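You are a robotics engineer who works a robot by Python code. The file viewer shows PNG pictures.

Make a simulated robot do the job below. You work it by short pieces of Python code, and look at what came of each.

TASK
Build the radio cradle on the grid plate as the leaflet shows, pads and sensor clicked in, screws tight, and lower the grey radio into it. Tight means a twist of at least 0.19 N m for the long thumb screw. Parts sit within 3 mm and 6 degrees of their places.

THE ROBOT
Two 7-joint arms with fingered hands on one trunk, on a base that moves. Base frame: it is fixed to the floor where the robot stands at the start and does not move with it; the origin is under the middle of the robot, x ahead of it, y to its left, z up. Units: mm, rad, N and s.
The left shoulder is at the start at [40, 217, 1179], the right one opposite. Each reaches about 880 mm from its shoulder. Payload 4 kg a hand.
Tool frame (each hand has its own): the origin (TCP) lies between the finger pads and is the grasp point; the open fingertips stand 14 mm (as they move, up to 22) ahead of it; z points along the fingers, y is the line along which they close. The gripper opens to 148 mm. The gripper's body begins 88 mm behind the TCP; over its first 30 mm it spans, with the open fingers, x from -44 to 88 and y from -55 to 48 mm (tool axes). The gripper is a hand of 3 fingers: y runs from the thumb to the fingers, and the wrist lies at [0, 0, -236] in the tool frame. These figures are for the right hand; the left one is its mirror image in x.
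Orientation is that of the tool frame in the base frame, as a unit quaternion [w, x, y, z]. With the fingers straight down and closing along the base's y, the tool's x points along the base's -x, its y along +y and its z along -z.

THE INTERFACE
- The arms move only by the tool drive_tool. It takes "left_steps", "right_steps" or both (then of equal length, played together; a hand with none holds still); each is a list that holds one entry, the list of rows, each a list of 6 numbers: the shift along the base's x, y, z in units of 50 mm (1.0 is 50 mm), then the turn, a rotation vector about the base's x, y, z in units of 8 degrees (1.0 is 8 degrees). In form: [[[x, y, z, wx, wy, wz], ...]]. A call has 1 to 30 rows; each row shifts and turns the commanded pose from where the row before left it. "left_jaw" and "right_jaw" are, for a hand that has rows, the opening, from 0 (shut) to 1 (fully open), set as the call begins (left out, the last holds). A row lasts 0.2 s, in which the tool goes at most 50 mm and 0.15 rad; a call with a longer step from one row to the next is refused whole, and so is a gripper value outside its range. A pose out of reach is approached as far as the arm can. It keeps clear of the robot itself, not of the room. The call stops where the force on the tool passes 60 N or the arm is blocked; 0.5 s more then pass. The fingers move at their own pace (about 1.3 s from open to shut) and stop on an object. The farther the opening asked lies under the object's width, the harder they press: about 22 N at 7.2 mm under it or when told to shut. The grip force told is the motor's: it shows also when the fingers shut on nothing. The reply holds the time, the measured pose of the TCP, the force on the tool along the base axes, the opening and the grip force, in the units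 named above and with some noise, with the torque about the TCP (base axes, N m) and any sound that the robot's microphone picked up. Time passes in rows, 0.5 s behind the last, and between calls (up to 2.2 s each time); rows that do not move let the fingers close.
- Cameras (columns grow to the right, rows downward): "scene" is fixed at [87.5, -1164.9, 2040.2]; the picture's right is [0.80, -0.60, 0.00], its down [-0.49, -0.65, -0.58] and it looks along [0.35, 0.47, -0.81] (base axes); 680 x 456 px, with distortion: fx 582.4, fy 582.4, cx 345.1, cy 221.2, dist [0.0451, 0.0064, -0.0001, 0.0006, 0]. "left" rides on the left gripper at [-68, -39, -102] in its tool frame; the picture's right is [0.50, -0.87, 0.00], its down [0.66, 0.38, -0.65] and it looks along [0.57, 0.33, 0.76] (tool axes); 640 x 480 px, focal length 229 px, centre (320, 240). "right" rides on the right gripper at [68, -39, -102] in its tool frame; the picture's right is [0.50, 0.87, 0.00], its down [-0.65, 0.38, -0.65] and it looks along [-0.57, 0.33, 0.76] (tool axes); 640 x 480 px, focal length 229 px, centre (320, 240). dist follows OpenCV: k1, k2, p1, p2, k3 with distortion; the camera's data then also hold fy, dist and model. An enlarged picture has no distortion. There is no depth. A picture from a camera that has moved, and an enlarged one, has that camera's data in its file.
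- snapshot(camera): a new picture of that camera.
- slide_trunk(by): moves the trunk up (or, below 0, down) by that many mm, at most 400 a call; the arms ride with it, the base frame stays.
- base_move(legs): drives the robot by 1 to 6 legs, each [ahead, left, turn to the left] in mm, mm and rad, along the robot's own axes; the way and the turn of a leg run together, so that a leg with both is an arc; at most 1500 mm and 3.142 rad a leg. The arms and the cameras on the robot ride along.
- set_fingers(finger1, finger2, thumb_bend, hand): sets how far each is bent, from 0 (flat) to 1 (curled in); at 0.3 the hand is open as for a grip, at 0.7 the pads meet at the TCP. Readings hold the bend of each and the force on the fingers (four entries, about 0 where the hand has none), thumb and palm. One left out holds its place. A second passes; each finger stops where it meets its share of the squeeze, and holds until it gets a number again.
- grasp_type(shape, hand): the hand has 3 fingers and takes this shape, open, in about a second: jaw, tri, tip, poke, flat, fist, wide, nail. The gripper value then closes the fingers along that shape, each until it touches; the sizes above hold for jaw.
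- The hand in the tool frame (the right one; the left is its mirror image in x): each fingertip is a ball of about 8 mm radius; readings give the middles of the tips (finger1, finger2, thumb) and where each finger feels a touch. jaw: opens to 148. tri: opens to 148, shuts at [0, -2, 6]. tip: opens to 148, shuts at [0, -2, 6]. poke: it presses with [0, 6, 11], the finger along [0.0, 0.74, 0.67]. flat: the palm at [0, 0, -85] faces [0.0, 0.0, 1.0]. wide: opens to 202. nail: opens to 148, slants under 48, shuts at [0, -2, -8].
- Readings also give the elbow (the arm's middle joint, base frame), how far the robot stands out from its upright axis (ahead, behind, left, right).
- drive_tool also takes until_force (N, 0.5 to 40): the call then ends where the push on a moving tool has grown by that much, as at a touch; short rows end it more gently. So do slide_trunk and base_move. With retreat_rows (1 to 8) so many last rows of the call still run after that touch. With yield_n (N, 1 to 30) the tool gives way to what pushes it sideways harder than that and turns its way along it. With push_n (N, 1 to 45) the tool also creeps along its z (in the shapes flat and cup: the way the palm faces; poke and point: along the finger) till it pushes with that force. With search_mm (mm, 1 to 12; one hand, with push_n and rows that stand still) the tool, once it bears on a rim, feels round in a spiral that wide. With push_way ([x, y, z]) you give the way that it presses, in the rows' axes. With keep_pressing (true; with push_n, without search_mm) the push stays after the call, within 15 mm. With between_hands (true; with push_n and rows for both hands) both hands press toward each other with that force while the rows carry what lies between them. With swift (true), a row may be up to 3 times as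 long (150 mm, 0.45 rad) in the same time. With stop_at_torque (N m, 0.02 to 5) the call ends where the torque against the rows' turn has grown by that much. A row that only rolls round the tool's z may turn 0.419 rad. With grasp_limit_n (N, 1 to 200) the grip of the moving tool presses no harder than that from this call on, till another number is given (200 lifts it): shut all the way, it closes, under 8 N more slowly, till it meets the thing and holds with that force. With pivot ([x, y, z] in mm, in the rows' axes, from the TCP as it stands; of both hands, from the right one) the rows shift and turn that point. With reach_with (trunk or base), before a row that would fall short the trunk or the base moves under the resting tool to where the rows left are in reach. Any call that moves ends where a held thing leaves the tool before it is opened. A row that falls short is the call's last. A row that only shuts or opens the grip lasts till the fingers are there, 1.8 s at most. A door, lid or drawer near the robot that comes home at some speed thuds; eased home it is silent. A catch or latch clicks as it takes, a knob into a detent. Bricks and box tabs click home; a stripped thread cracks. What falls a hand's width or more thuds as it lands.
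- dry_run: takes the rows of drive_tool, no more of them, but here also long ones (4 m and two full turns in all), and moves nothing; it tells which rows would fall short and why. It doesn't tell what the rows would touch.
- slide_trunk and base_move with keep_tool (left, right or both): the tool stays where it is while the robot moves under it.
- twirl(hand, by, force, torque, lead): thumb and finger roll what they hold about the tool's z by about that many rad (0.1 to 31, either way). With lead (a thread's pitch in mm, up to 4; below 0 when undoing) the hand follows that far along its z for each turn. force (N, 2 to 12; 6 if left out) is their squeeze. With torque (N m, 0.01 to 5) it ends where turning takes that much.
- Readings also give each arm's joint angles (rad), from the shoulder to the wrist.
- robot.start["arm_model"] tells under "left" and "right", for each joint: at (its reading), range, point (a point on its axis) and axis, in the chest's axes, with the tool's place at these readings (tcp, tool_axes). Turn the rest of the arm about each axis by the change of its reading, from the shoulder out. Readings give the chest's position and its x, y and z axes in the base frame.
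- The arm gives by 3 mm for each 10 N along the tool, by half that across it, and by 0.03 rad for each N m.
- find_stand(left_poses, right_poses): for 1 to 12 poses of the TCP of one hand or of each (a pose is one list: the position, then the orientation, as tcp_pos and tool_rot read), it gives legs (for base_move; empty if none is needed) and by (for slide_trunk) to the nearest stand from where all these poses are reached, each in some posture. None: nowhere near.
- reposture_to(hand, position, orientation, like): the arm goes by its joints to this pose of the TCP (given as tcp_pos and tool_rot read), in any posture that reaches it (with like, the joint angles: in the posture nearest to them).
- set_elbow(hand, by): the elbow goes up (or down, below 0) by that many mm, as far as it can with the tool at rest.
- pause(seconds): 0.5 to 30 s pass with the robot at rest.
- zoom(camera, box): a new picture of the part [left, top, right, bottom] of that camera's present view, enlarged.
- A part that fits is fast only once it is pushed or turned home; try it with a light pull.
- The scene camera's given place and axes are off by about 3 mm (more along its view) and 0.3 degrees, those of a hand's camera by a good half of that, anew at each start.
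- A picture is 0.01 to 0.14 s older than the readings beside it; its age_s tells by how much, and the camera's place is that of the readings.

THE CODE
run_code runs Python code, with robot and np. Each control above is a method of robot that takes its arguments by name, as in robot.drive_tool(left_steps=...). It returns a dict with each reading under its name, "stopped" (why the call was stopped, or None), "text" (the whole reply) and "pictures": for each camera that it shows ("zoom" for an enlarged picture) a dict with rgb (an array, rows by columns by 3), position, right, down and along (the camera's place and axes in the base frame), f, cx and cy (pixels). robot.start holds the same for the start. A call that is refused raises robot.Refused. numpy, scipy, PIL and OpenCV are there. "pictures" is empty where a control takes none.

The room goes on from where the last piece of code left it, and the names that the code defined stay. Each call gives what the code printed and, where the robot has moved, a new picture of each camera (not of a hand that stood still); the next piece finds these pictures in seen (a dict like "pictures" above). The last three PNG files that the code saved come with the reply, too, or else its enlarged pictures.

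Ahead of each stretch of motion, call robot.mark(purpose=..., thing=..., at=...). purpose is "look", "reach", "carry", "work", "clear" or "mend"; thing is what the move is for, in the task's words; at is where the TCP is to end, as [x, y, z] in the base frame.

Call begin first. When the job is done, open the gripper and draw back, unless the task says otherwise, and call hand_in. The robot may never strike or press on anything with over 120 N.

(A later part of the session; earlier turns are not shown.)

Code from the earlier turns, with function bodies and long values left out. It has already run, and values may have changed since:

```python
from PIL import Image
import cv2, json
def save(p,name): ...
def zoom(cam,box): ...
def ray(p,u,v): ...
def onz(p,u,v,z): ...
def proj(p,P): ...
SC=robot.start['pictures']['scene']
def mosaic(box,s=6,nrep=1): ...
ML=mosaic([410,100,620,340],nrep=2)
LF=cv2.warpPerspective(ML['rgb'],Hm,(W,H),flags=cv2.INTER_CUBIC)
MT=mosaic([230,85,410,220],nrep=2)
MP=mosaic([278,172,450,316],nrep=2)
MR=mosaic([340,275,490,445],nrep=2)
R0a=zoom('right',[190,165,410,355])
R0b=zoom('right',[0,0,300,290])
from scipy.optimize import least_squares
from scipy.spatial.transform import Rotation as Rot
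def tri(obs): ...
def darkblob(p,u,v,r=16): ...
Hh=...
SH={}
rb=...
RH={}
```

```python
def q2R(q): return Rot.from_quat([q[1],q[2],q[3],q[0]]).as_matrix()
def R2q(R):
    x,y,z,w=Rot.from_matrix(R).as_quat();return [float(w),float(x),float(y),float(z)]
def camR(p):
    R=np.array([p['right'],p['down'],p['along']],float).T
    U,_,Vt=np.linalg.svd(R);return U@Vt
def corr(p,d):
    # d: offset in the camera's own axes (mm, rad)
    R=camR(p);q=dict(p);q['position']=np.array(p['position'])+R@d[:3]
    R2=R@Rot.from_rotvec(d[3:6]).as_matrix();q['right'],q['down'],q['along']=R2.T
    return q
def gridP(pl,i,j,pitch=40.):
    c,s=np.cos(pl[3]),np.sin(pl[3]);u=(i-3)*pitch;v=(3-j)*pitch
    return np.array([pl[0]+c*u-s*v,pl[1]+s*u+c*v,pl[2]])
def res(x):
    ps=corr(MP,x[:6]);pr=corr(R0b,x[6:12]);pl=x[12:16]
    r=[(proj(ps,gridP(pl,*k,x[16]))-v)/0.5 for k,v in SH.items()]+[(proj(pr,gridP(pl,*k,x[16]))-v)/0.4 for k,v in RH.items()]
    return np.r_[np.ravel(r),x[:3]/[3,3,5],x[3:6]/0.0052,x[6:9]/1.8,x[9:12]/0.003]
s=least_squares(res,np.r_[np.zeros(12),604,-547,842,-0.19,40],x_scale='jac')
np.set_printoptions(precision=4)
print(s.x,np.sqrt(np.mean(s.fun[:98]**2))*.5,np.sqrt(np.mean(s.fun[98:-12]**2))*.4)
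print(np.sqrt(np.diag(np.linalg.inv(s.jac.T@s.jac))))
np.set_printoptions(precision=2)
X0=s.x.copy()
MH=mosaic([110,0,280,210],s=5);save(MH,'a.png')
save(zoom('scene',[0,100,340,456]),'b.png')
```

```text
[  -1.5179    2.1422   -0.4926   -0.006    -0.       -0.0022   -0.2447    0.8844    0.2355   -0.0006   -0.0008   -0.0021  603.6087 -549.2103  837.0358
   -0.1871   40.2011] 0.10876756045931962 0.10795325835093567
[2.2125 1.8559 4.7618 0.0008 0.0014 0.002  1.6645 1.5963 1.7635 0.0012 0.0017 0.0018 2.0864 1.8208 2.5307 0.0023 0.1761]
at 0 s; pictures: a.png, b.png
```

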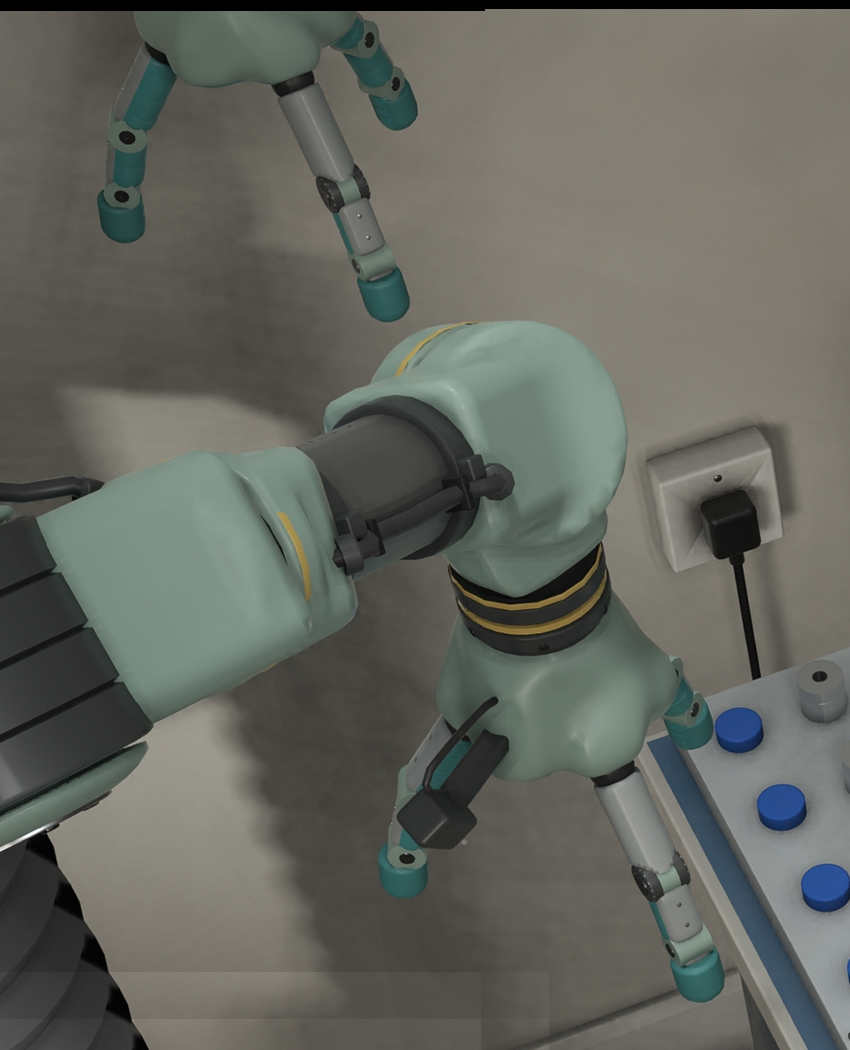

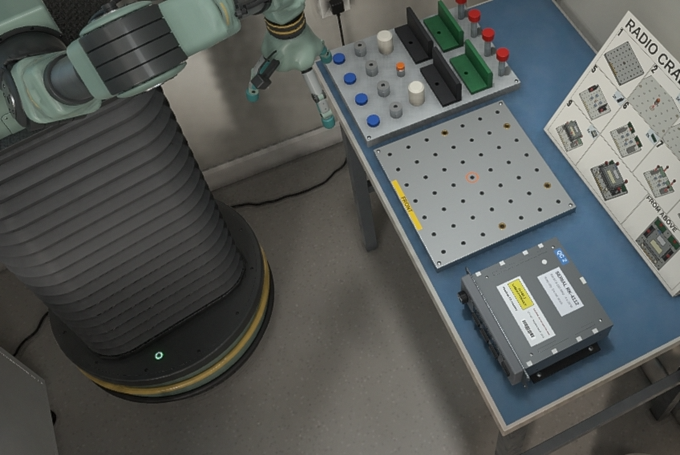

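```python
s=least_squares(lambda x:res(np.r_[x,40.]),X0[:16],x_scale='jac');X0=s.x.copy()
DS=X0[:6].copy();DR=X0[6:12].copy();PL=X0[12:16].copy();print(PL,np.degrees(PL[3]))
def Rz(a): return Rot.from_rotvec([0,0,a]).as_matrix()
def toP(P): return (np.asarray(P,float)-PL[:3])@Rz(PL[3])
def toB(p): return np.asarray(p,float)@Rz(PL[3]).T+PL[:3]
cT=corr(MT,DS);cP=corr(MP,DS);cR=corr(MR,DS);cL=corr(ML,DS);ra=corr(R0a,DR);rbb=corr(R0b,DR)
pairs={'pad0':((327,649),(304.5,114.5)),'pad1':((271.5,548),(376,163)),'pad2':((218,453),(438.5,205.5)),'pad3':((166.5,359),(494,243.5)),
'sp0':((430.5,588),(259.5,175.5)),'sp1':((373,488),(331,219)),'sp2':((317,393),(395,257.5)),'sp3':((263.5,301.5),(452,291.5)),
'sensor':((453,396),(320.5,277)),'post0':((527,491),(230.5,245)),
'scr0':((930,337),(92,377)),'scr1':((863,245),(160,402.5)),'scr2':((799,157),(221.5,425.5)),'scr3':((737,71),(277.5,445.5)),
'trayscrew0':((306.5,733),(287.5,59)),'trayscrew1':((994.5,468.5),(74,310.5)),'blk1hole':((501,290),(344,322.5)),'socket':((141,64),(596,314))}
for k,(a,b) in pairs.items():
    P,e=tri([(cT,*a),(ra,*b)]);print(k,toP(P),e)
def vert(p,top,bot,zb):
    B=onz(p,*bot,PL[2]+zb);o,d=ray(p,*top)
    t=np.dot(B[:2]-o[:2],d[:2])/np.dot(d[:2],d[:2]);return toP(B),toP(o+t*d)
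def vdown(p,top,bot,zt):
    return vert(p,bot,top,zt)
print('plate corner',vdown(cP,(336,824),(339,846),0))
print('plate corner',vdown(cP,(985,535),(983,558),0))
for q in [(40,270),(641,37)]: print(toP(onz(cP,*q,PL[2])))
```

```text
[ 602.12 -549.    839.18   -0.19] -10.70695683834807
pad0 [-117.52  207.35    8.61] [0.9, 0.9]
pad1 [-117.04  271.14    7.6 ] [0.95, 0.95]
pad2 [-116.77  334.78    6.43] [0.56, 0.56]
pad3 [-116.24  399.37    5.68] [0.6, 0.6]
sp0 [-67.15 207.68  24.11] [0.21, 0.21]
sp1 [-67.07 270.38  24.77] [0.17, 0.17]
sp2 [-67.32 333.48  25.08] [0.47, 0.47]
sp3 [-67.5  396.75  25.22] [0.67, 0.67]
sensor [-14.41 301.27  28.74] [0.27, 0.27]
post0 [-13.91 221.89  44.16] [0.9, 0.9]
scr0 [175.85 207.92  66.62] [0.5, 0.5]
scr1 [175.68 270.55  67.04] [0.66, 0.66]
scr2 [175.64 333.26  67.28] [0.93, 0.93]
scr3 [175.96 396.81  66.83] [0.61, 0.61]
trayscrew0 [-140.53  176.18    0.61] [0.11, 0.11]
trayscrew1 [195.28 175.07   2.82] [0.42, 0.42]
blk1hole [ 38.45 367.14  11.52] [0.58, 0.58]
socket [  -0.29  800.73 -188.29] [0.46, 0.46]
plate corner (array([-145.03, -145.37,    0.  ]), array([-144.22, -145.74,  -18.54]))
plate corner (array([ 143.84, -145.17,    0.  ]), array([ 144.95, -146.25,  -16.98]))
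[-144.41  143.74    0.  ]
[144.36 143.18   0.  ]
at 0 s; pictures: none, as the robot has not moved
```

```python
def pz(p,q,z): return toP(onz(p,*q,PL[2]+z))
print('tray corner',vdown(cT,(299,750),(303,778),0),vdown(cT,(1014,476),(1012,505),0))
print('blk0 foot',vert(cT,(651,579),(653,591),0)); print('blk0 wall',vert(cT,(738,483),(738,560),0))
print('blk0 wall in',vert(cT,(714,489),(716,568),0))
print('grn0 foot',vert(cT,(785,520),(786,532),0)); print('grn0 wall',vert(cT,(885,434),(882,497),0),vert(cT,(861,441),(859,505),0))
print('blk1',vert(cT,(525,381),(526,392),0),vert(cT,(607,283),(606,364),0))
print('grn1',vert(cT,(655,327),(656,337),0),vert(cT,(749,240),(748,304),0))
for n,q in dict(b0h=(624,483),b1h=(501,290),g0h=(760,432),g1h=(632,243.5),b0c=(544,410),b1c=(427,224),g0c=(682,367),g1c=(560,183),b0w=(605,397),g0w=(755,340)).items(): print(n,pz(cT,q,8))
print('screw0',vert(cT,(930,337),(922.5,438),0))
print('post0',vert(cT,(527,491),(530,556),0),'post1',vert(cT,(380,253),(385,320),0))
print('sensor',vert(cT,(453,396),(456,435),0))
print('sp0',vert(cT,(430.5,588),(433,620),0))
print('pad0',vert(cT,(327,649),(328,662),0))
print('diam', [np.linalg.norm(pz(cT,a,z)-pz(cT,b,z)) for a,b,z in [((297,649),(357,649),8),((400,588),(461,588),24),((434,396),(472,396),28),((489,499),(565,499),40),((901,337),(959,337),66),((906,438),(939,438),0)]])
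print('table',[pz(cR,q,-18) for q in [(272,975),(0,440),(899,650)]],pz(cT,(42,378),-18))
print('leaflet',[pz(cL,q,-18) for q in [(42,605),(645,1388),(1033,1175)]])
for z in [50,55,60,65]:
    print(z,[pz(cR,q,z) for q in [(520,57),(787,467),(370,672),(125,236)]])
print('stand',[pz(cR,q,-15) for q in [(415,740),(727,583),(440,699),(681,578)]])
def ortho(p,z,u0,u1,v0,v1,s=3):
    us=u1-(np.arange(int((u1-u0)*s))+.5)/s;vs=v1-(np.arange(int((v1-v0)*s))+.5)/s
    V,U=np.meshgrid(vs,us);P=toB(np.stack([U,V,U*0+z],-1));q=proj(p,P).astype(np.float32)
    return cv2.remap(p['rgb'],q[...,0],q[...,1],cv2.INTER_CUBIC)
Image.fromarray(cv2.resize(MR['rgb'][180:480,40:340],None,fx=3,fy=3,interpolation=cv2.INTER_CUBIC)).save('a.png')
Image.fromarray(np.clip(cv2.resize(MR['rgb'][440:850,250:830],None,fx=2,fy=2,interpolation=cv2.INTER_CUBIC)*1.7,0,255).astype(np.uint8)).save('b.png')
Image.fromarray(cv2.resize(LF[1450:1960,1980:2490],None,fx=2,fy=2,interpolation=cv2.INTER_CUBIC)).save('c.png')
```

```text
tray corner (array([-146.86,  169.59,    0.  ]), array([-146.96,  169.62,  -20.22])) (array([202.1 , 168.83,   0.  ]), array([202.61, 168.48, -19.97]))
blk0 foot (array([ 26.58, 181.06,   0.  ]), array([ 25.84, 181.41,   8.33]))
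blk0 wall (array([ 68.14, 180.25,   0.  ]), array([ 67.57, 180.54,  51.89]))
blk0 wall in (array([ 57.33, 180.47,   0.  ]), array([ 56.23, 181.03,  53.26]))
grn0 foot (array([ 94.64, 185.19,   0.  ]), array([ 94.09, 185.5 ,   8.21]))
grn0 wall (array([142.75, 184.29,   0.  ]), array([142.22, 184.6 ,  42.26])) (array([131.26, 184.7 ,   0.  ]), array([130.52, 185.14,  42.95]))
blk1 (array([ 25.91, 312.89,   0.  ]), array([ 25.74, 312.96,   7.44])) (array([ 66.43, 312.29,   0.  ]), array([ 67.73, 311.7 ,  53.18]))
grn1 (array([ 94.65, 317.31,   0.  ]), array([ 94.28, 317.5 ,   6.72])) (array([142.62, 317.11,   0.  ]), array([142.49, 317.18,  42.03]))
b0h [ 39.45 236.9    8.  ]
b1h [ 39.55 369.54   8.  ]
g0h [107.9 237.    8. ]
g1h [107.64 369.6    8.  ]
b0c [ 25.83 292.49   8.  ]
b1c [ 25.99 424.34   8.  ]
g0c [ 93.86 288.36   8.  ]
g1c [ 94.27 421.2    8.  ]
b0w [ 54.15 287.35   8.  ]
g0w [131.61 288.53   8.  ]
screw0 (array([175.98, 207.23,   0.  ]), array([175.66, 207.43,  66.45]))
post0 (array([-13.59, 223.25,   0.  ]), array([-13.32, 223.13,  43.95])) post1 (array([-14.19, 383.22,   0.  ]), array([-13.45, 382.96,  43.93]))
sensor (array([-13.75, 303.11,   0.  ]), array([-13.7 , 303.09,  26.2 ]))
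sp0 (array([-66.93, 209.09,   0.  ]), array([-66.73, 209.02,  22.09]))
pad0 (array([-117.23,  207.97,    0.  ]), array([-116.93,  207.88,    9.04]))
diam [np.float64(25.93160425065167), np.float64(26.350284049835356), np.float64(17.059414312938767), np.float64(33.0125974310734), np.float64(25.537952290127883), np.float64(15.03535703708103)]
table [array([-173.09, -442.2 ,  -18.  ]), array([-170.99, -229.2 ,  -18.  ]), array([  80.97, -442.69,  -18.  ])] [-167.31  436.63  -18.  ]
leaflet [array([191.14,  50.64, -18.  ]), array([ 205.9 , -370.39,  -18.  ]), array([ 395.89, -363.89,  -18.  ])]
50 [array([  57.72, -205.13,   50.  ]), array([  56.92, -385.64,   50.  ]), array([-108.68, -384.63,   50.  ]), array([-108.44, -205.16,   50.  ])]
55 [array([  55.75, -207.29,   55.  ]), array([  54.96, -387.01,   55.  ]), array([-109.92, -386.  ,   55.  ]), array([-109.68, -207.31,   55.  ])]
60 [array([  53.79, -209.44,   60.  ]), array([  53.  , -388.37,   60.  ]), array([-111.16, -387.37,   60.  ]), array([-110.92, -209.46,   60.  ])]
65 [array([  51.82, -211.59,   65.  ]), array([  51.04, -389.74,   65.  ]), array([-112.39, -388.74,   65.  ]), array([-112.16, -211.62,   65.  ])]
stand [array([ -90.47, -394.96,  -15.  ]), array([  38.55, -395.35,  -15.  ]), array([ -75.27, -386.23,  -15.  ]), array([  24.74, -386.43,  -15.  ])]
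at 0 s; pictures: a.png, b.png, c.png
```

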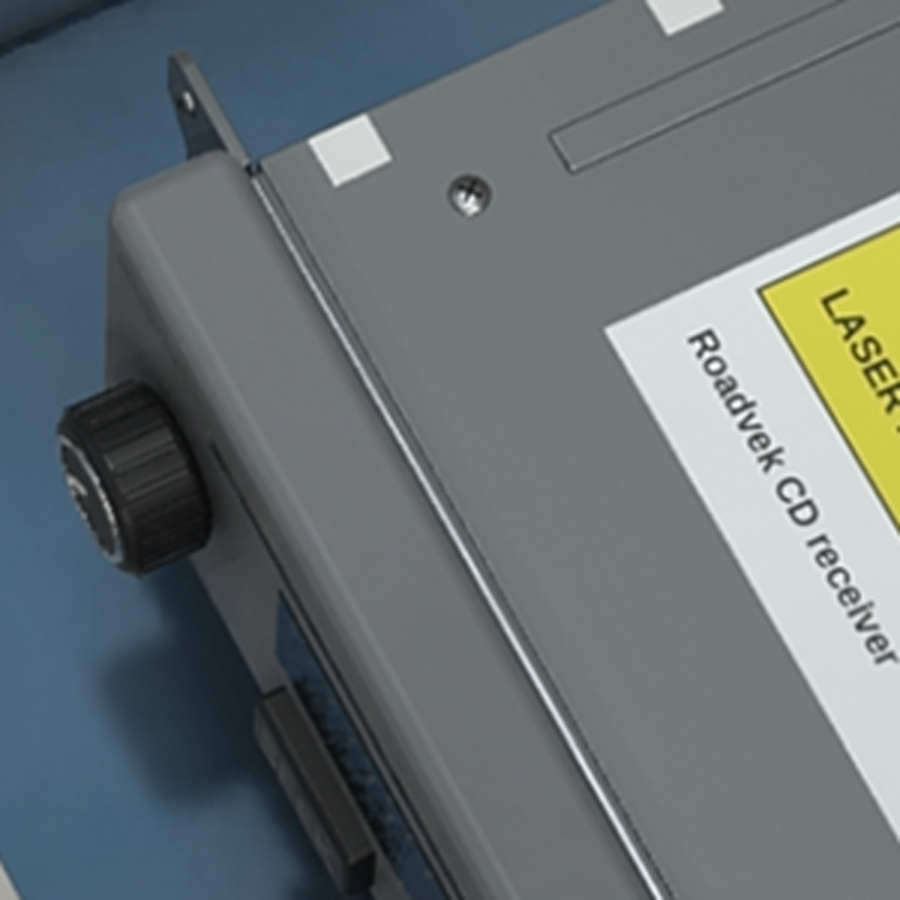

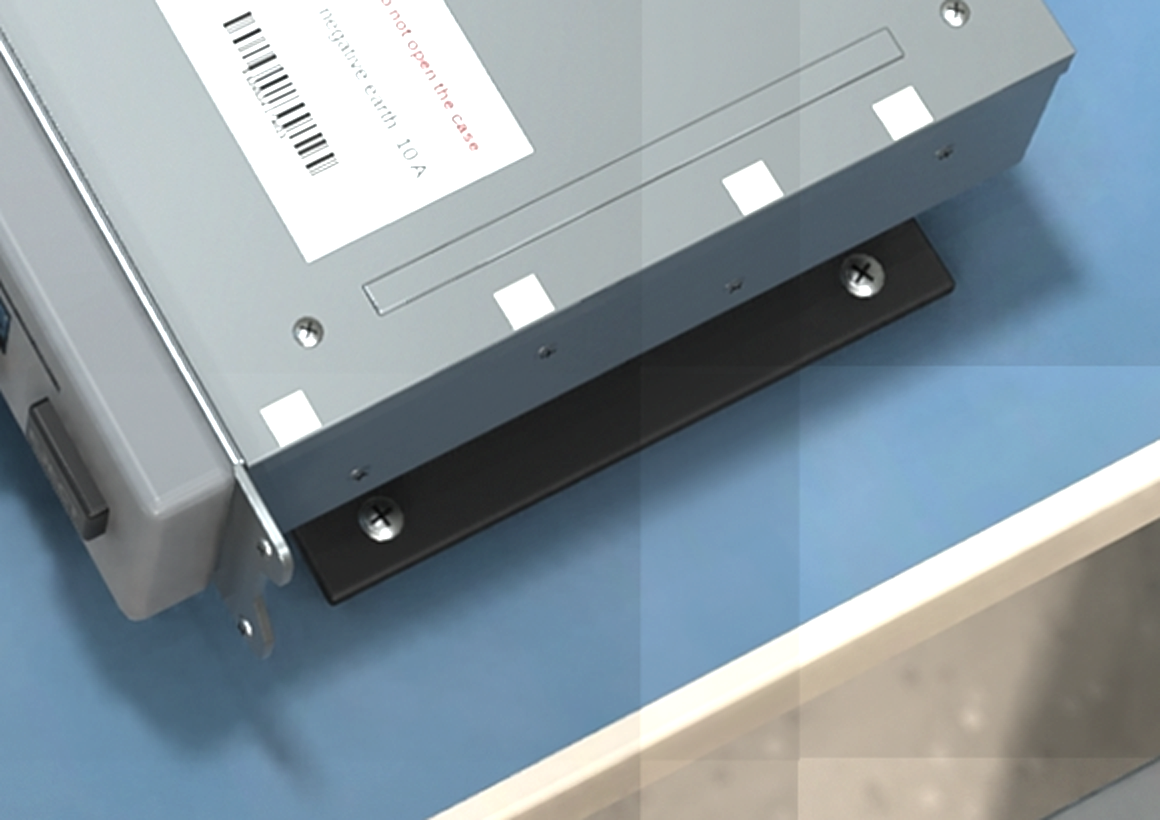

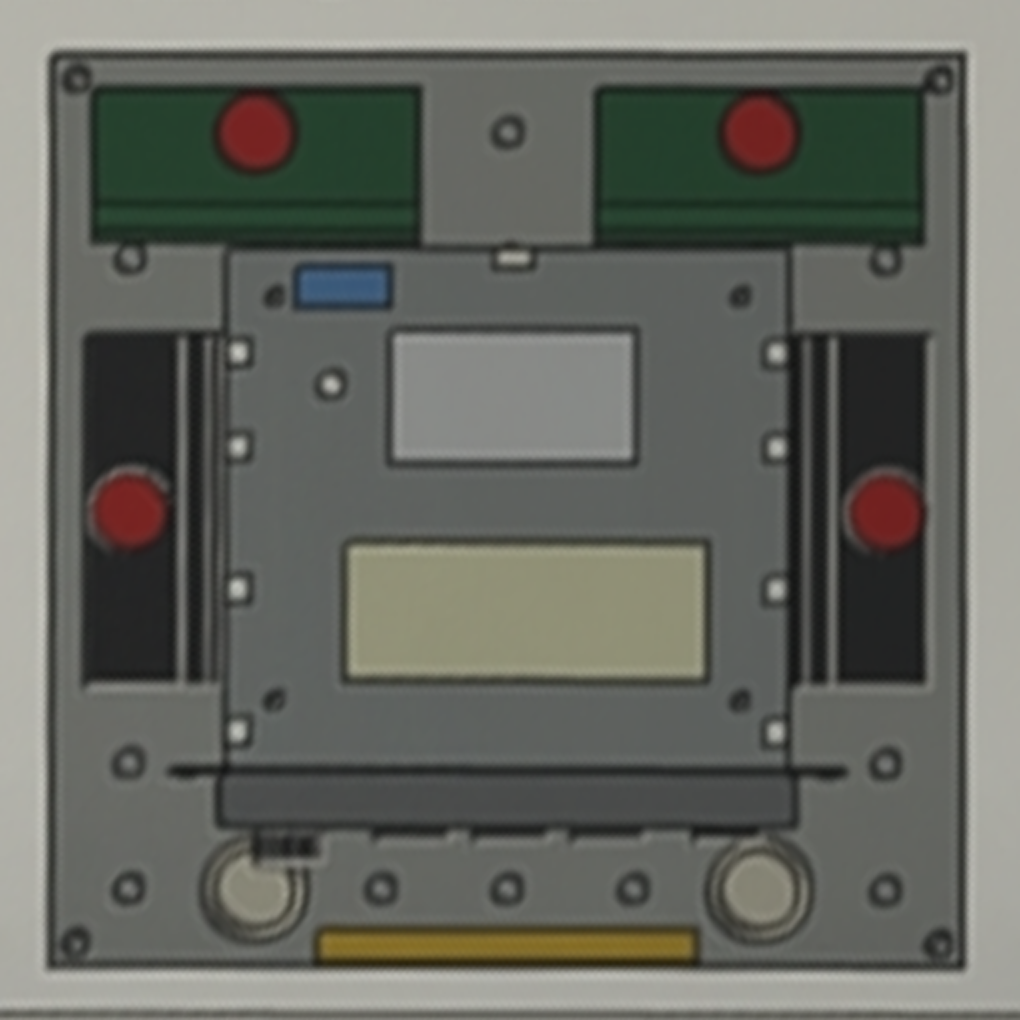

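```python
cS=corr(SC,DS)
for z in [0,300,600,800]: print(z,[onz(cS,*q,z) for q in [(0,385),(24,400),(32,455)]])
AM=robot.start['arm_model']
def fk(hand,q):
    m=AM[hand];T=np.eye(4);pts=[]
    for k in range(7):
        a=np.array(m['axis'][k]);a=a/np.linalg.norm(a);p=np.array(m['point'][k])
        pts.append(T[:3,:3]@p+T[:3,3])
        R=Rot.from_rotvec(a*(q[k]-m['at'][k])).as_matrix();A=np.eye(4);A[:3,:3]=R;A[:3,3]=p-R@p;T=T@A
    return T[:3,:3]@np.array(m['tcp'])+T[:3,3],T[:3,:3]@np.array(m['tool_axes']).T,np.array(pts)
R_DOWN=np.diag([-1.,1,-1])
def Rt(yaw): return Rz(PL[3]+np.radians(yaw))@R_DOWN   # yaw in the plate frame, degrees
def ik(hand,P,R,q0,cp,cR):
    Pc=cR.T@(P-cp);Rc=cR.T@R;rg=np.array(AM[hand]['range'])
    def f(q):
        p,r,_=fk(hand,q);return np.r_[p-Pc,200*Rot.from_matrix(r@Rc.T).as_rotvec(),2*(q-q0)]
    s=least_squares(f,np.clip(q0,rg[:,0]+1e-3,rg[:,1]-1e-3),bounds=(rg[:,0],rg[:,1]));return s.x,np.linalg.norm(s.fun[:6])
stand=toB([-430,0,0]);cp=np.array([stand[0]+7,stand[1],1178]);cRr=Rz(PL[3])
q0=np.array(AM['left']['at'])
for p in [(-14,303,20),(0,0,20),(-117,397,10),(176,397,60),(176,397,150),(120,-80,70),(0,-120,70),(-120,-80,40)]:
    q,e=ik('left',toB(p),Rt(0),q0,cp,cRr);print(p,q,round(e,1),toP(cRr@fk('left',q)[2][3]+cp))
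print(stand)
```

```text
0 [array([-433.06,  159.67,    0.  ]), array([-386.1 ,   56.28,    0.  ]), array([-426.99, -139.8 ,    0.  ])]
300 [array([-356.5,  -35.2,  300. ]), array([-316.47, -123.35,  300.  ]), array([-351.33, -290.53,  300.  ])]
600 [array([-279.94, -230.06,  600.  ]), array([-246.83, -302.98,  600.  ]), array([-275.66, -441.25,  600.  ])]
800 [array([-228.9 , -359.97,  800.  ]), array([-200.4 , -422.73,  800.  ]), array([-225.22, -541.74,  800.  ])]
(-14, 303, 20) [ 1.58  1.03 -1.89  2.05 -2.16  1.55 -0.99] 0.0 [-174.95  517.72  333.33]
(0, 0, 20) [ 1.48  0.23 -1.74  1.79 -2.21  1.69 -0.51] 0.0 [-27.24 273.91 303.4 ]
(-117, 397, 10) [ 1.63  1.44 -2.01  2.26 -2.25  1.53 -1.16] 0.0 [-311.89  577.91  331.29]
(176, 397, 60) [ 1.61  0.73 -1.85  1.02 -1.91  1.65 -1.8 ] 0.0 [-95.82 440.86 343.74]
(176, 397, 150) [ 1.79  0.72 -1.9   1.01 -1.91  1.83 -1.89] 0.1 [-100.11  439.56  395.03]
(120, -80, 70) [ 1.59 -0.1  -1.75  1.03 -1.98  1.71 -0.97] 0.0 [-27.16 154.67 342.57]
(0, -120, 70) [ 1.58 -0.09 -1.7   1.49 -2.09  1.74 -0.52] 0.0 [-26.91 156.02 339.5 ]
(-120, -80, 40) [ 1.45 -0.02 -1.68  1.99 -2.3   1.84 -0.13] 0.0 [-26.16 182.54 293.5 ]
[ 179.61 -469.11  839.18]
at 0 s; pictures: none, as the robot has not moved
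```

```python
th=PL[3];D=stand[:2]-np.array([-2.8,-1.5])
V=np.array([[np.sin(th)/th,-(1-np.cos(th))/th],[(1-np.cos(th))/th,np.sin(th)/th]])
d=np.linalg.solve(V,D);print(d)
robot.mark(purpose='reach',thing='sensor',at=[float(x) for x in toB([22,11,316])])
r=robot.base_move(legs=[[float(d[0]),float(d[1]),float(th)]])
print(r['text']);LAST=r
print(toP(r['left_tcp_pos']),toP(r['right_tcp_pos']))
```

```text
[ 225.57 -449.2 ]
clock: 3.8
left_tcp_pos: [628.3, -537.5, 1155.3]
left_tool_rot: [-0.001, 0.094, 0.996, 0.001]
left_force: [-0.1, 0.7, 0.0]
left_torque: [0.01, 0.01, -0.04]
left_width: 148.0
left_gripper_force: 0.0
left_shape: jaw
left_bend: [0.3, 0.3, 0.3]
left_finger forces: [0.0, 0.0, 0.0, 0.1, 0.0, 0.0]
left_fingertips: [[-70.9, 40.9, 6.4], [71.0, 41.6, 6.4], [-0.7, -82.2, 6.3]]
left_joint angles: [2.065, 0.244, -1.587, 1.564, -1.789, 2.063, -0.925]
left_elbow: [582.9, -262.0, 1350.4]
right_tcp_pos: [494.0, -883.6, 1069.4]
right_tool_rot: [0.0, 0.093, 0.996, 0.001]
right_force: [0.2, -1.1, 0.2]
right_torque: [-0.01, 0.0, 0.01]
right_width: 148.0
right_gripper_force: 0.0
right_shape: jaw
right_bend: [0.3, 0.3, 0.3]
right_finger forces: [0.1, 0.1, 0.1, 0.1, 0.1, 0.0]
right_fingertips: [[70.7, 40.9, 5.4], [-71.3, 40.3, 6.2], [0.2, -81.7, 6.6]]
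right_joint angles: [-0.33, 2.344, 0.251, 2.07, -1.33, 1.307, 1.789]
right_elbow: [241.8, -958.5, 1415.8]
trunk travel left (down, up): [-350.0, 156.0]
robot x, y, heading: [180.9, -464.7, -0.19]
stands out: [547.0, 276.0, 334.0, 554.0]
chest position: [186.0, -468.8, 1178.9]
chest axes: [[0.9827, -0.1853, -0.0037], [0.1853, 0.9827, 0.0008], [0.0035, -0.0015, 1.0]]
[ 23.59  16.16 316.12] [ -44.08 -348.86  230.22]
at 4 s; pictures: scene, right, left
```

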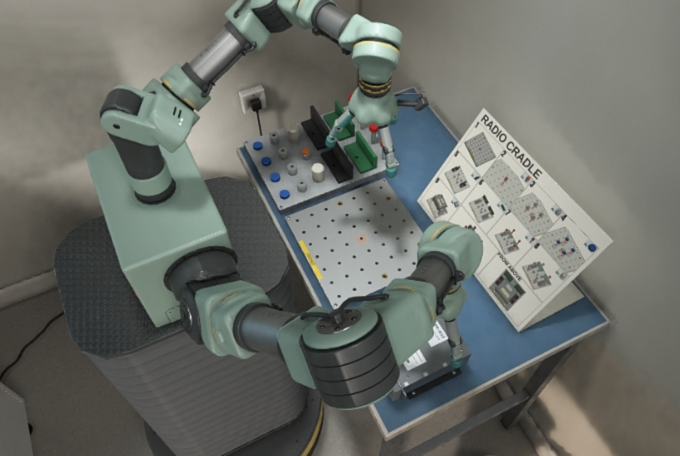

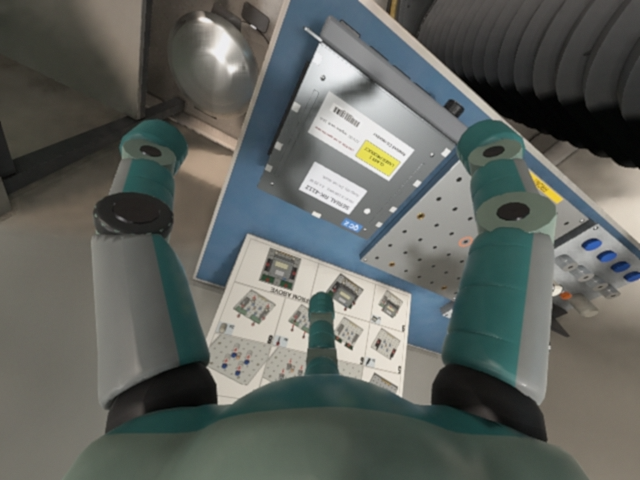

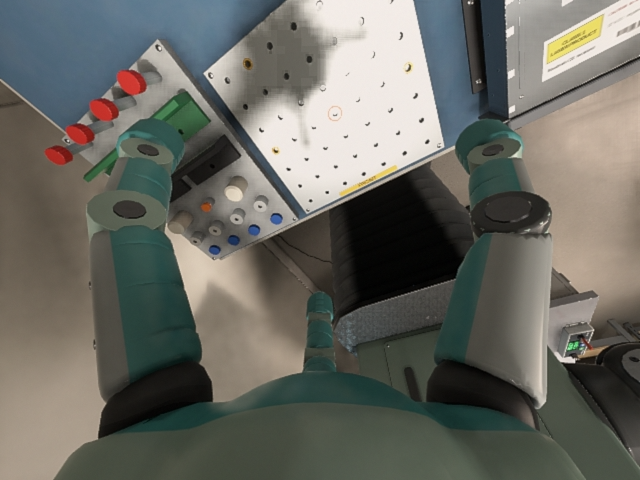

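```python
L1a=zoom('left',[195,0,455,220]);save(L1a,'a.png')
L1b=zoom('left',[150,130,330,270]);save(L1b,'b.png')
R1a=zoom('right',[340,150,640,340]);save(R1a,'c.png')
R1b=zoom('right',[230,10,490,250]);L1c=zoom('left',[20,20,260,200])
```

```text
at 4 s; pictures: a.png, b.png, c.png
```

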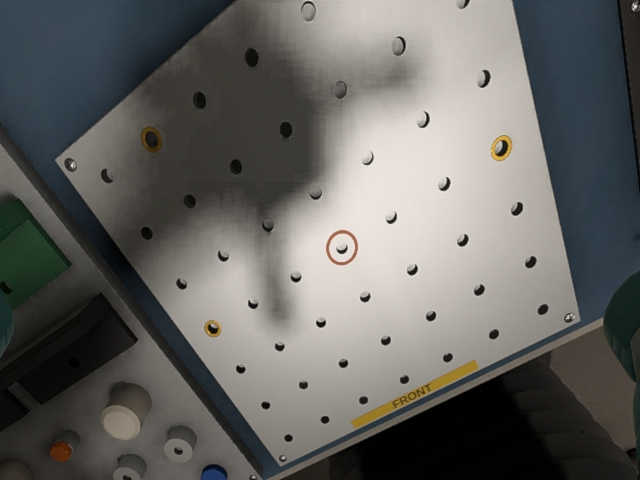

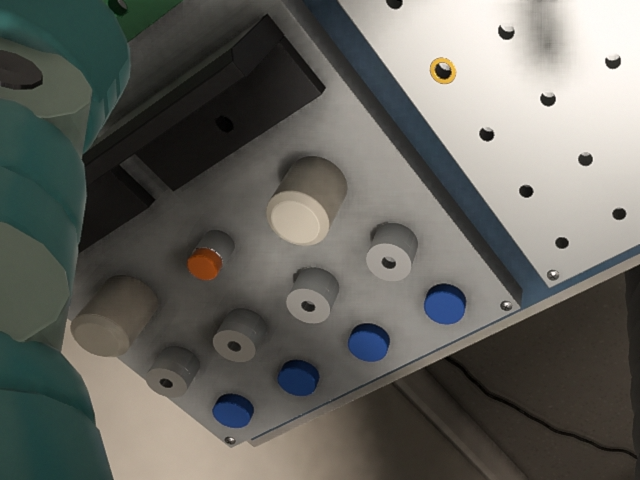

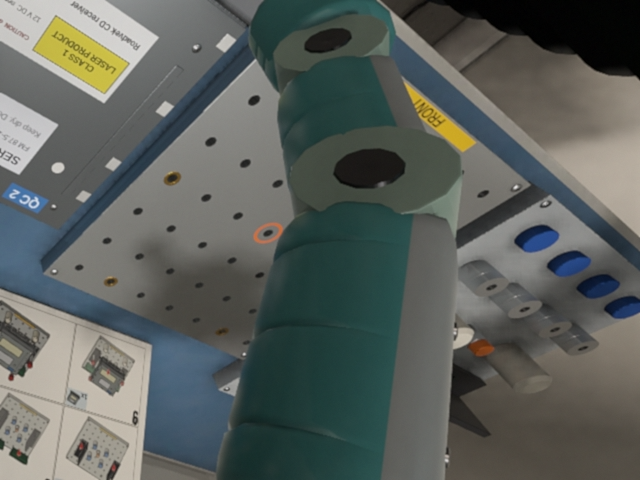

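```python
from scipy import ndimage as ndi
def prep(p):
    if '_lg' not in p or p['_lg'][0] is not p['rgb']:
        p['_lg']=(p['rgb'],ndi.gaussian_filter(np.log(p['rgb'].astype(np.float32)+12),(0.7,0.7,0)))
    return p['_lg'][1]
def patch(p,c,half,res=0.2,img=None):
    n=int(round(half/res));g=np.arange(-n,n+1)*res
    U,V=np.meshgrid(g,g,indexing='ij');P=toB(np.stack([U+c[0],V+c[1],U*0+c[2]],-1))
    if np.min((P-p['position'])@p['along'])<5: return None,g,None
    q=proj(p,P).astype(np.float32);h,w=p['rgb'].shape[:2]
    ok=(q[...,0]>1)&(q[...,0]<w-2)&(q[...,1]>1)&(q[...,1]<h-2)
    return cv2.remap(prep(p) if img is None else img,q[...,0],q[...,1],cv2.INTER_CUBIC,borderMode=cv2.BORDER_REPLICATE),g,ok
def circ(p,c,r,search=3.,res=0.2,arc=(0,360),dl=None,cap=0.25):
    # find a level circle of radius r near c (plate frame); returns centre, score
    im,g,ok=patch(p,c,r+search+2,res)
    if im is None: return None,0
    n=len(g)//2;k=int(r/res)
    if not ok[n-k:n+k+1,n-k:n+k+1].all(): return None,0
    if dl is None: dl=max(0.3,0.9*np.linalg.norm(toB(c)-p['position'])/p['f'])
    m=int(search/res);o=np.arange(-m,m+1);A,B=np.meshgrid(o,o,indexing='ij');A=(A+n).astype(np.float32);B=(B+n).astype(np.float32)
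    S=np.zeros(A.shape);ths=np.radians(np.linspace(arc[0],arc[1],60,endpoint=False))
    for t in ths:
        a=cv2.remap(im,B+np.float32((r+dl)*np.sin(t)/res),A+np.float32((r+dl)*np.cos(t)/res),cv2.INTER_LINEAR)
        b=cv2.remap(im,B+np.float32((r-dl)*np.sin(t)/res),A+np.float32((r-dl)*np.cos(t)/res),cv2.INTER_LINEAR)
        e=np.linalg.norm(a-b,axis=-1);S+=np.log1p(e/cap)
    S/=len(ths);i,j=np.unravel_index(np.argmax(S),S.shape)
    if i in(0,2*m) or j in(0,2*m): return None,0
    di=0.5*(S[i-1,j]-S[i+1,j])/(S[i-1,j]-2*S[i,j]+S[i+1,j]);dj=0.5*(S[i,j-1]-S[i,j+1])/(S[i,j-1]-2*S[i,j]+S[i,j+1])
    return np.array([c[0]+(o[i]+di)*res,c[1]+(o[j]+dj)*res,c[2]]),S[i,j]
for r_ in [3.6,3.8,4,4.2,4.4,4.6]: print(r_,circ(cP,(40,40,0),r_),circ(cP,(-80,40,0),r_))
for r_ in [12.4,12.7,13,13.3]: print(r_,circ(cT,(-117,208,9),r_),circ(cT,(-67,208.5,22),r_),circ(cT,(176,207.5,66),r_))
DL=np.zeros(6)
for c in [(0,0,0),(0,120,0),(0,-120,0),(120,80,0),(-120,80,0)]: print(c,circ(L1a,c,4.2,search=8))
```

```text
3.6 (array([40.01, 39.97,  0.  ]), np.float64(1.4341913382212321)) (array([-80.02,  40.03,   0.  ]), np.float64(1.2890485902627309))
3.8 (array([40.  , 39.97,  0.  ]), np.float64(1.7543181459108987)) (array([-80.03,  40.01,   0.  ]), np.float64(1.6411740760008493))
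4 (array([40.  , 39.96,  0.  ]), np.float64(1.9010542412598928)) (array([-80.01,  40.02,   0.  ]), np.float64(1.8192848225434621))
4.2 (array([39.99, 39.98,  0.  ]), np.float64(1.8925634662310282)) (array([-80.01,  40.01,   0.  ]), np.float64(1.835965989033381))
4.4 (array([39.99, 39.97,  0.  ]), np.float64(1.733297848701477)) (array([-80.01,  40.01,   0.  ]), np.float64(1.7042337199052175))
4.6 (array([39.99, 39.99,  0.  ]), np.float64(1.4458067258199057)) (array([-80.  ,  40.01,   0.  ]), np.float64(1.429385127623876))
12.4 (array([-117.34,  208.4 ,    9.  ]), np.float64(0.9103219956159592)) (array([-66.06, 208.88,  22.  ]), np.float64(0.19946880755014718)) (array([176.48, 208.78,  66.  ]), np.float64(1.0188500185807545))
12.7 (array([-117.36,  208.08,    9.  ]), np.float64(1.136739608645439)) (array([-66.75, 209.22,  22.  ]), np.float64(0.2937452828511596)) (array([176.58, 208.82,  66.  ]), np.float64(1.1429079939921698))
13 (array([-117.39,  207.94,    9.  ]), np.float64(1.2173185457785924)) (array([-66.73, 209.26,  22.  ]), np.float64(0.34302411663035554)) (array([176.71, 208.9 ,  66.  ]), np.float64(1.1259518206119536))
13.3 (array([-117.44,  207.82,    9.  ]), np.float64(1.1140274514754613)) (array([-66.86, 209.32,  22.  ]), np.float64(0.30428117209424577)) (array([176.88, 208.98,  66.  ]), np.float64(1.0036437466740609))
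(0, 0, 0) (array([0.33, 0.7 , 0.  ]), np.float64(1.2549805167752008))
(0, 120, 0) (array([  0.44, 121.02,   0.  ]), np.float64(1.8283916076024374))
(0, -120, 0) (array([   0.08, -119.67,    0.  ]), np.float64(1.843090530236562))
(120, 80, 0) (array([120.81,  80.68,   0.  ]), np.float64(1.541908210515976))
(-120, 80, 0) (array([-119.99,   81.19,    0.  ]), np.float64(2.040196075042089))
at 4 s; pictures: none, as the robot has not moved
```

```python
for p in [L1a,L1b,L1c,seen['left']]: print(p['position'],np.array(p['along'])*1000)
LM={'pad%d'%k:(np.array([-117.2,208+63.3*k,9.]),13.) for k in range(4)}
LM.update({'sp%d'%k:(np.array([-67,208.7+63*k,22.]),4.1) for k in range(4)})
LM.update({'scr%d'%k:(np.array([176.4,208.5+63*k,66.]),12.8) for k in range(4)})
LM['sensor']=(np.array([-13.7,303,26.5]),8.3)
LM['post0']=(np.array([-13.5,223,44.]),12.3);LM['post1']=(np.array([-13.7,383,44.]),12.3)
for k,c in dict(b0=(39.5,237,8),b1=(39.5,369.5,8),g0=(107.8,237,8),g1=(107.7,369.6,8)).items(): LM[k]=(np.array(c,float),4.3)
HOLES={('h',i,j):(np.array([(i-3)*40.,(3-j)*40.,0]),4.1) for i in range(7) for j in range(7)}
VIEWS=[]
def DD(cam): return {'scene':DS,'left':DL,'right':DR}[cam]
def observe(p,cam,keys,search=3.,minscore=0.55,draw=None):
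    q=corr(p,DD(cam));ob={}
    im=p['rgb'].copy()
    for k in keys:
        c,r=(HOLES[k] if k in HOLES else LM[k])
        cc,sc=circ(q,c,r,search=search)
        if cc is None or sc<minscore: continue
        ob[k]=proj(q,toB(cc))
        if draw:
            t=np.linspace(0,2*np.pi,40);pts=proj(q,toB(cc+r*np.c_[np.cos(t),np.sin(t),0*t]))
            cv2.polylines(im,[np.int32(pts*16)],True,(255,0,255),1,cv2.LINE_AA,4)
    if draw: Image.fromarray(im).save(draw)
    return ob
def strip(p): return {k:v for k,v in p.items() if k not in('rgb','_lg')}
def addview(name,cam,ps,keys,**kw):
    VIEWS.append(dict(name=name,cam=cam,obs=[(strip(p),observe(p,cam,keys,**kw)) for p in ps]))
    print(name,[len(o) for _,o in VIEWS[-1]['obs']])
ALL=list(HOLES)+list(LM)
addview('S','scene',[cP_ for cP_ in [MP,MT]],ALL,minscore=0.7,draw='a.png')
addview('R0','right',[R0b,R0a],ALL,draw='b.png')
addview('L1','left',[L1a,L1c,L1b],ALL,draw='c.png')
addview('R1','right',[R1a,R1b],list(HOLES))
def bundle(verbose=True):
    global DS,DL,DR,PL
    lk=list(LM);nv=len(VIEWS)
    x0=np.r_[DS,DL,DR,PL,np.ravel([LM[k][0] for k in lk]),np.ravel([v.get('d',np.zeros(6)) for v in VIEWS])]
    lm0=x0[22:22+3*len(lk)].copy()
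    def f(x,split=False):
        pl=x[18:22];L=dict(zip(lk,x[22:22+3*len(lk)].reshape(-1,3)));dv=x[22+3*len(lk):].reshape(-1,6);R=Rz(pl[3]);out=[]
        for v,d in zip(VIEWS,dv):
            D={'scene':x[:6],'left':x[6:12],'right':x[12:18]}[v['cam']]+(d if v['cam']!='scene' else 0);o=[]
            for p,ob in v['obs']:
                if not ob: continue
                P=np.array([HOLES[k][0] if k in HOLES else L[k] for k in ob])@R.T+pl[:3]
                dist=np.linalg.norm(P-p['position'],axis=1)
                sg=np.hypot(0.25,np.array([0.06 if k in HOLES else 0.15 for k in ob])*p['f']/dist)
                o.append(((proj(corr(p,D),P)-np.array(list(ob.values())))/sg[:,None]).ravel())
            out.append(np.concatenate(o))
        if split: return out
        e=np.concatenate(out);e=np.sign(e)*np.sqrt(4*np.log1p(e*e/4))
        return np.r_[e,x[:3]/[3,3,5],x[3:6]/0.0052,x[6:9]/1.8,x[9:12]/0.003,x[12:15]/1.8,x[15:18]/0.003,(x[22:22+3*len(lk)]-lm0)/5,(dv/[.3,.3,.3,.001,.001,.001]).ravel()]
    s=least_squares(f,x0,x_scale='jac');x=s.x
    DS,DL,DR,PL=x[:6].copy(),x[6:12].copy(),x[12:18].copy(),x[18:22].copy()
    for k,c in zip(lk,x[22:22+3*len(lk)].reshape(-1,3)): LM[k]=(c.copy(),LM[k][1])
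    for v,d,e in zip(VIEWS,x[22+3*len(lk):].reshape(-1,6),f(x,True)):
        v['d']=d.copy()
        if verbose: print(v['name'],d*[1,1,1,1e3,1e3,1e3],'med',round(np.median(abs(e)),2),'out',int((abs(e)>4).sum()),len(e))
    sd=np.sqrt(np.diag(np.linalg.inv(s.jac.T@s.jac)));sc=[1,1,1,1e3,1e3,1e3]
    print('DS',DS*sc,'DL',DL*sc,sd[6:12]*sc,'DR',DR*sc,'PL',PL[:3],np.degrees(PL[3]),sd[18:21])
bundle()
for k in LM: print(k,LM[k][0])
```

```text
[ 686.4 -588.3 1257.4] [-498.2  427.4 -754.4]
[ 686.4 -588.3 1257.4] [-498.2  427.4 -754.4]
[ 686.4 -588.3 1257.4] [-498.2  427.4 -754.4]
[ 686.4 -588.3 1257.4] [-498.2  427.4 -754.4]
S [50, 29]
R0 [46, 23]
L1 [48, 8, 17]
R1 [16, 12]
S [ 0.  0. -0.  0.  0.  0.] med 0.23 out 0 158
R0 [ 0.07  0.15 -0.19 -0.5   1.2  -0.47] med 0.39 out 3 138
L1 [0.01 0.   0.02 0.18 0.06 0.01] med 0.27 out 0 146
R1 [-0.1  -0.1   0.19  0.51 -1.53  0.37] med 0.29 out 3 56
DS [-3.32 -0.05  4.17 -6.87  0.87 -1.78] DL [0.37 0.01 0.57 1.65 0.52 0.08] [1.2  1.23 1.23 1.15 1.25 1.23] DR [-1.24  1.58  0.13  0.04 -3.01 -0.87] PL [ 602.67 -549.23  839.83] -10.7661333375285 [1.15 1.24 1.23]
pad0 [-118.05  206.05   11.11]
pad1 [-118.03  269.12   10.95]
pad2 [-118.04  332.01   10.97]
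pad3 [-118.    395.22   10.91]
sp0 [-67.99 206.06  25.96]
sp1 [-68.   269.06  25.95]
sp2 [-67.93 332.22  25.85]
sp3 [-67.89 395.4   25.74]
scr0 [174.87 206.04  69.22]
scr1 [175.04 269.34  68.7 ]
scr2 [175.1  332.44  68.52]
scr3 [176.32 397.66  66.11]
sensor [-14.88 300.28  29.65]
post0 [-13.5 223.   44. ]
post1 [-13.7 383.   44. ]
b0 [ 37.82 234.6   11.01]
b1 [ 37.82 365.94  12.1 ]
g0 [106.02 234.03  11.74]
g1 [107.57 369.58   7.93]
at 4 s; pictures: a.png, b.png, c.png
```

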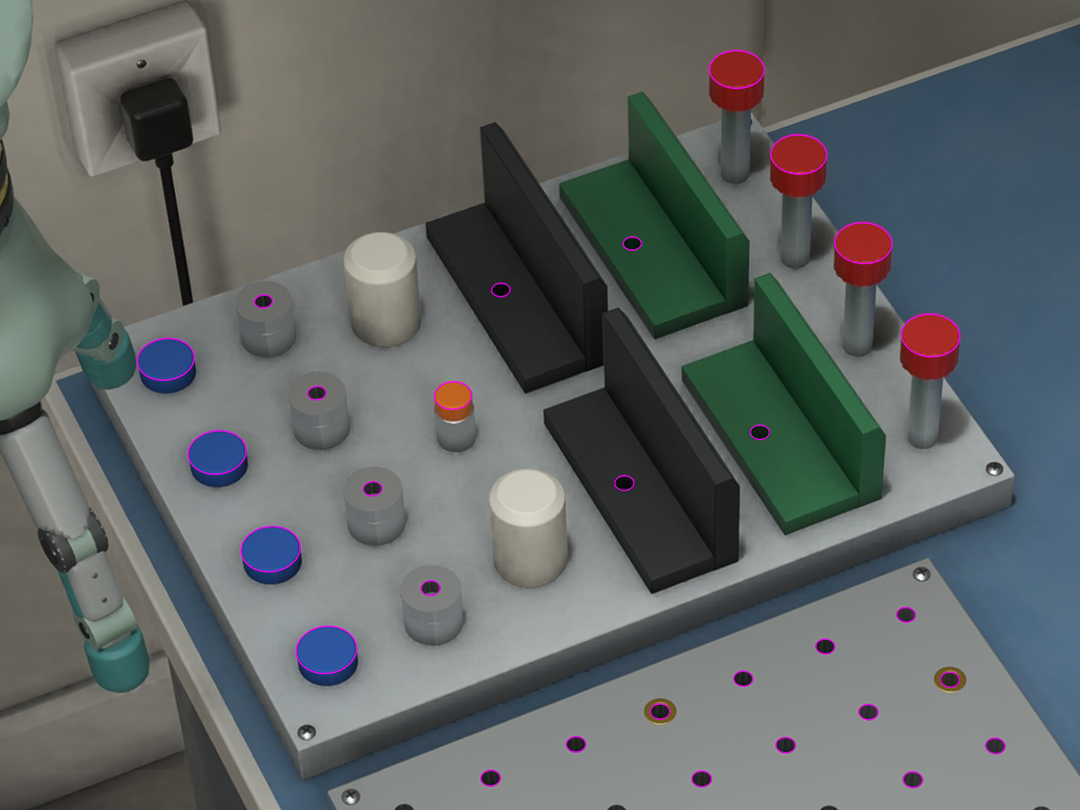

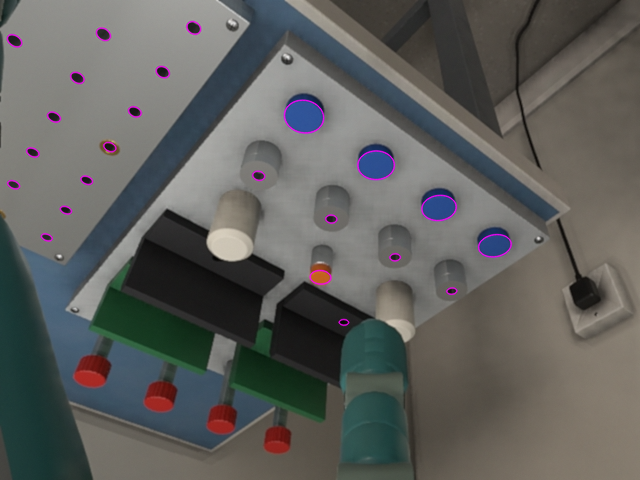

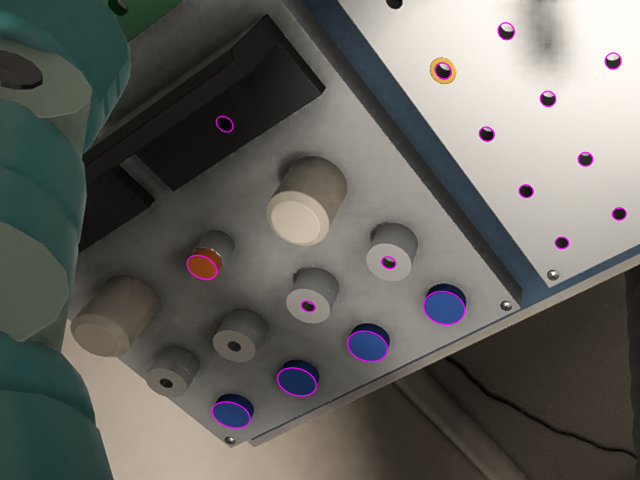

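```python
TZ=2.0
for k,c in dict(post0=(-15,220.5,47),post1=(-15,380.5,47),scr3=(175.1,395.5,68.7),g1=(106,366.5,11),b1=(38,366.4,11)).items(): LM[k]=(np.array(c,float),LM[k][1])
def pose(hand): return np.array(LAST[hand+'_tcp_pos'],float),q2R(LAST[hand+'_tool_rot'])
def yawof(R):
    x=Rz(PL[3]).T@R[:,0];return np.degrees(np.arctan2(-x[1],-x[0]))
def show(hand='left',r=None):
    r=r or LAST;P,R=np.array(r[hand+'_tcp_pos']),q2R(r[hand+'_tool_rot'])
    print(hand[0],'t',r['clock'],'p',toP(P),'yaw %.1f'%yawof(R),'z',(Rz(PL[3]).T@R[:,2])[:2]*1000,'F',np.array(r[hand+'_force'])@Rz(PL[3]),'T',np.array(r[hand+'_torque'])@Rz(PL[3]),'w',r[hand+'_width'],'g',r[hand+'_gripper_force'],'j7',r[hand+'_joint angles'][6],'| stop:',r['stopped'])
    for l in r['text'].split('\n'):
        if not l.startswith(('left_','right_','clock','trunk travel','robot x','stands out','chest ')) and l.strip(): print('   >',l)
def curve(pts,rad):
    pts=[np.asarray(p,float) for p in pts];out=[pts[0]]
    for k in range(1,len(pts)-1):
        a,b,c=pts[k-1],pts[k],pts[k+1];la,lc=np.linalg.norm(b-a),np.linalg.norm(c-b)
        if la<1e-6 or lc<1e-6: continue
        rr=rad[k-1] if hasattr(rad,'__len__') else rad
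        p0=b+(a-b)/la*min(rr,la*(.5 if k>1 else 1));p1=b+(c-b)/lc*min(rr,lc*(.5 if k<len(pts)-2 else 1))
        for t in np.linspace(0,1,25): out.append((1-t)**2*p0+2*t*(1-t)*b+t*t*p1)
    out.append(pts[-1]);out=np.array(out);s=np.r_[0,np.cumsum(np.linalg.norm(np.diff(out,axis=0),axis=1))]
    return out,s
def plan(hand,way,R1=None,dyaw=None,v=40,rad=40,n=None,win=(0,1),ease=True):
    P0,R0=pose(hand);C,s=curve([P0]+[toB(w) for w in way],rad)
    rv=np.zeros(3) if R1 is None else Rot.from_matrix(R1@R0.T).as_rotvec()
    if dyaw is not None and np.linalg.norm(rv)>2.2 and np.sign(rv[2])!=np.sign(dyaw): rv=rv*(1-2*np.pi/np.linalg.norm(rv))
    def prof(n):
        if not ease: return np.arange(1,n+1)/n
        w=np.minimum(1,np.minimum(np.arange(1,n+1)/2.5,np.arange(n,0,-1)/3.));return np.cumsum(w)/w.sum()
    for m in ([n] if n else range(1,31)):
        f=np.r_[0,prof(m)];Ps=np.array([np.interp(f*s[-1],s,C[:,k]) for k in range(3)]).T
        tt=np.arange(m+1)/m
        g=f if win==(0,1) else np.clip((tt-win[0])/(win[1]-win[0]),0,1)
        dP=np.diff(Ps,axis=0);dR=np.diff(g)[:,None]*rv
        if np.linalg.norm(dP,axis=1).max()<=v+1e-6 and np.linalg.norm(dR,axis=1).max()<=0.145: break
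    return np.c_[dP/50,dR/np.radians(8)].tolist()
def drive(**kw):
    global LAST
    LAST=robot.drive_tool(**kw);return LAST
def go(way,R1=None,hand='left',jaw=None,pk={},quiet=False,**kw):
    rows=plan(hand,way,R1,**pk)
    a={hand+'_steps':[rows]}
    if jaw is not None: a[hand+'_jaw']=jaw/148.
    r=drive(**a,**kw)
    if not quiet: show(hand)
    return r
def mark(purpose,thing,at): robot.mark(purpose=purpose,thing=thing,at=[round(float(x),1) for x in toB(at)])
def tilt(ax,deg): return Rot.from_rotvec(Rz(PL[3])@np.array(ax,float)*np.radians(deg)).as_matrix()
RR=tilt([1,0,0],25)@Rt(58)
lrows=plan('left',[(0,250,170),(-15,300.4,85)],Rt(0),rad=80,n=13)
rrows=plan('right',[(-20,-450,175)],RR,n=13)
print(np.abs(np.array(lrows)).max(0),np.abs(np.array(rrows)).max(0))
dr=robot.dry_run(left_steps=[lrows],right_steps=[rrows]);print(dr['text'])
```

```text
[0.05 0.56 0.53 0.   0.   0.  ] [0.01 0.19 0.1  0.22 0.19 0.64]
every row is in reach
left fingertips at the last pose, as now bent (base frame): [[720.0, -224.0, 920.0], [580.0, -197.0, 920.0], [627.0, -331.0, 920.0]]
right fingertips at the last pose, as now bent (base frame): [[419.0, -1006.0, 995.0], [514.0, -913.0, 1046.0], [558.0, -1037.0, 993.0]]
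at 4 s; pictures: scene
```

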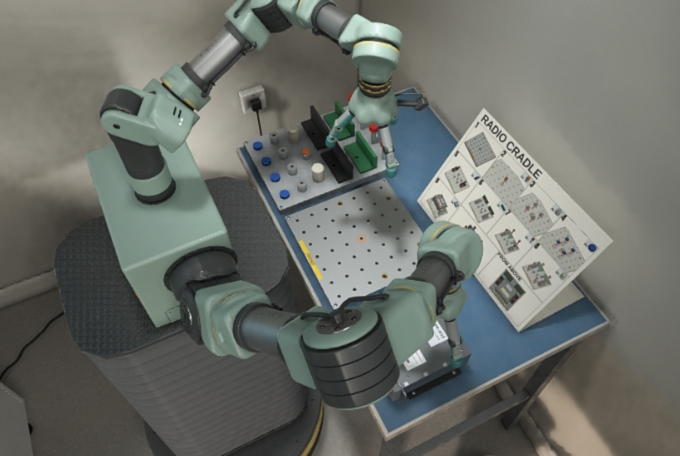

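```python
mark('reach','sensor',(-15,300.4,85))
LAST=robot.grasp_type(shape='tip',hand='left');print(LAST['left_fingertips'],LAST['left_bend'])
drive(left_steps=[lrows],right_steps=[rrows],left_jaw=36/148)
show('left');show('right');print(LAST['left_fingertips'],LAST['left_bend'],LAST['left_joint angles'],LAST['right_joint angles'],LAST['chest position'])
```

```text
[[-70.9, 40.9, 6.4], [71.0, 41.6, 6.4], [-0.7, -82.2, 6.3]] [0.3, 0.3, 0.3]
l t 8.5 p [-16.43 300.15  85.87] yaw -0.0 z [-2.18  1.8 ] F [-0.35  0.24  0.2 ] T [-0.03 -0.02 -0.01] w 34.9 g 0.0 j7 -1.052 | stop: None
   > left joints allow a turn about the tool's z of: [2.094, -4.538]
   > right joints allow a turn about the tool's z of: [3.491, -3.142]
r t 8.5 p [ -21.17 -449.54  177.47] yaw 55.4 z [ -0.65 422.79] F [-0.61 -0.01 -0.8 ] T [ 0.01  0.01 -0.01] w 148.0 g 0.1 j7 0.091 | stop: None
   > left joints allow a turn about the tool's z of: [2.094, -4.538]
   > right joints allow a turn about the tool's z of: [3.491, -3.142]
[[-22.3, 13.2, 5.6], [21.3, 12.8, 5.9], [0.1, -25.3, 6.5]] [0.6, 0.6, 0.61] [1.726, 1.052, -1.831, 2.103, -2.091, 1.71, -1.052] [-0.466, 1.953, 0.232, 1.588, -1.223, 1.538, 0.091] [186.7, -468.3, 1177.5]
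at 9 s; pictures: scene, right, left
```

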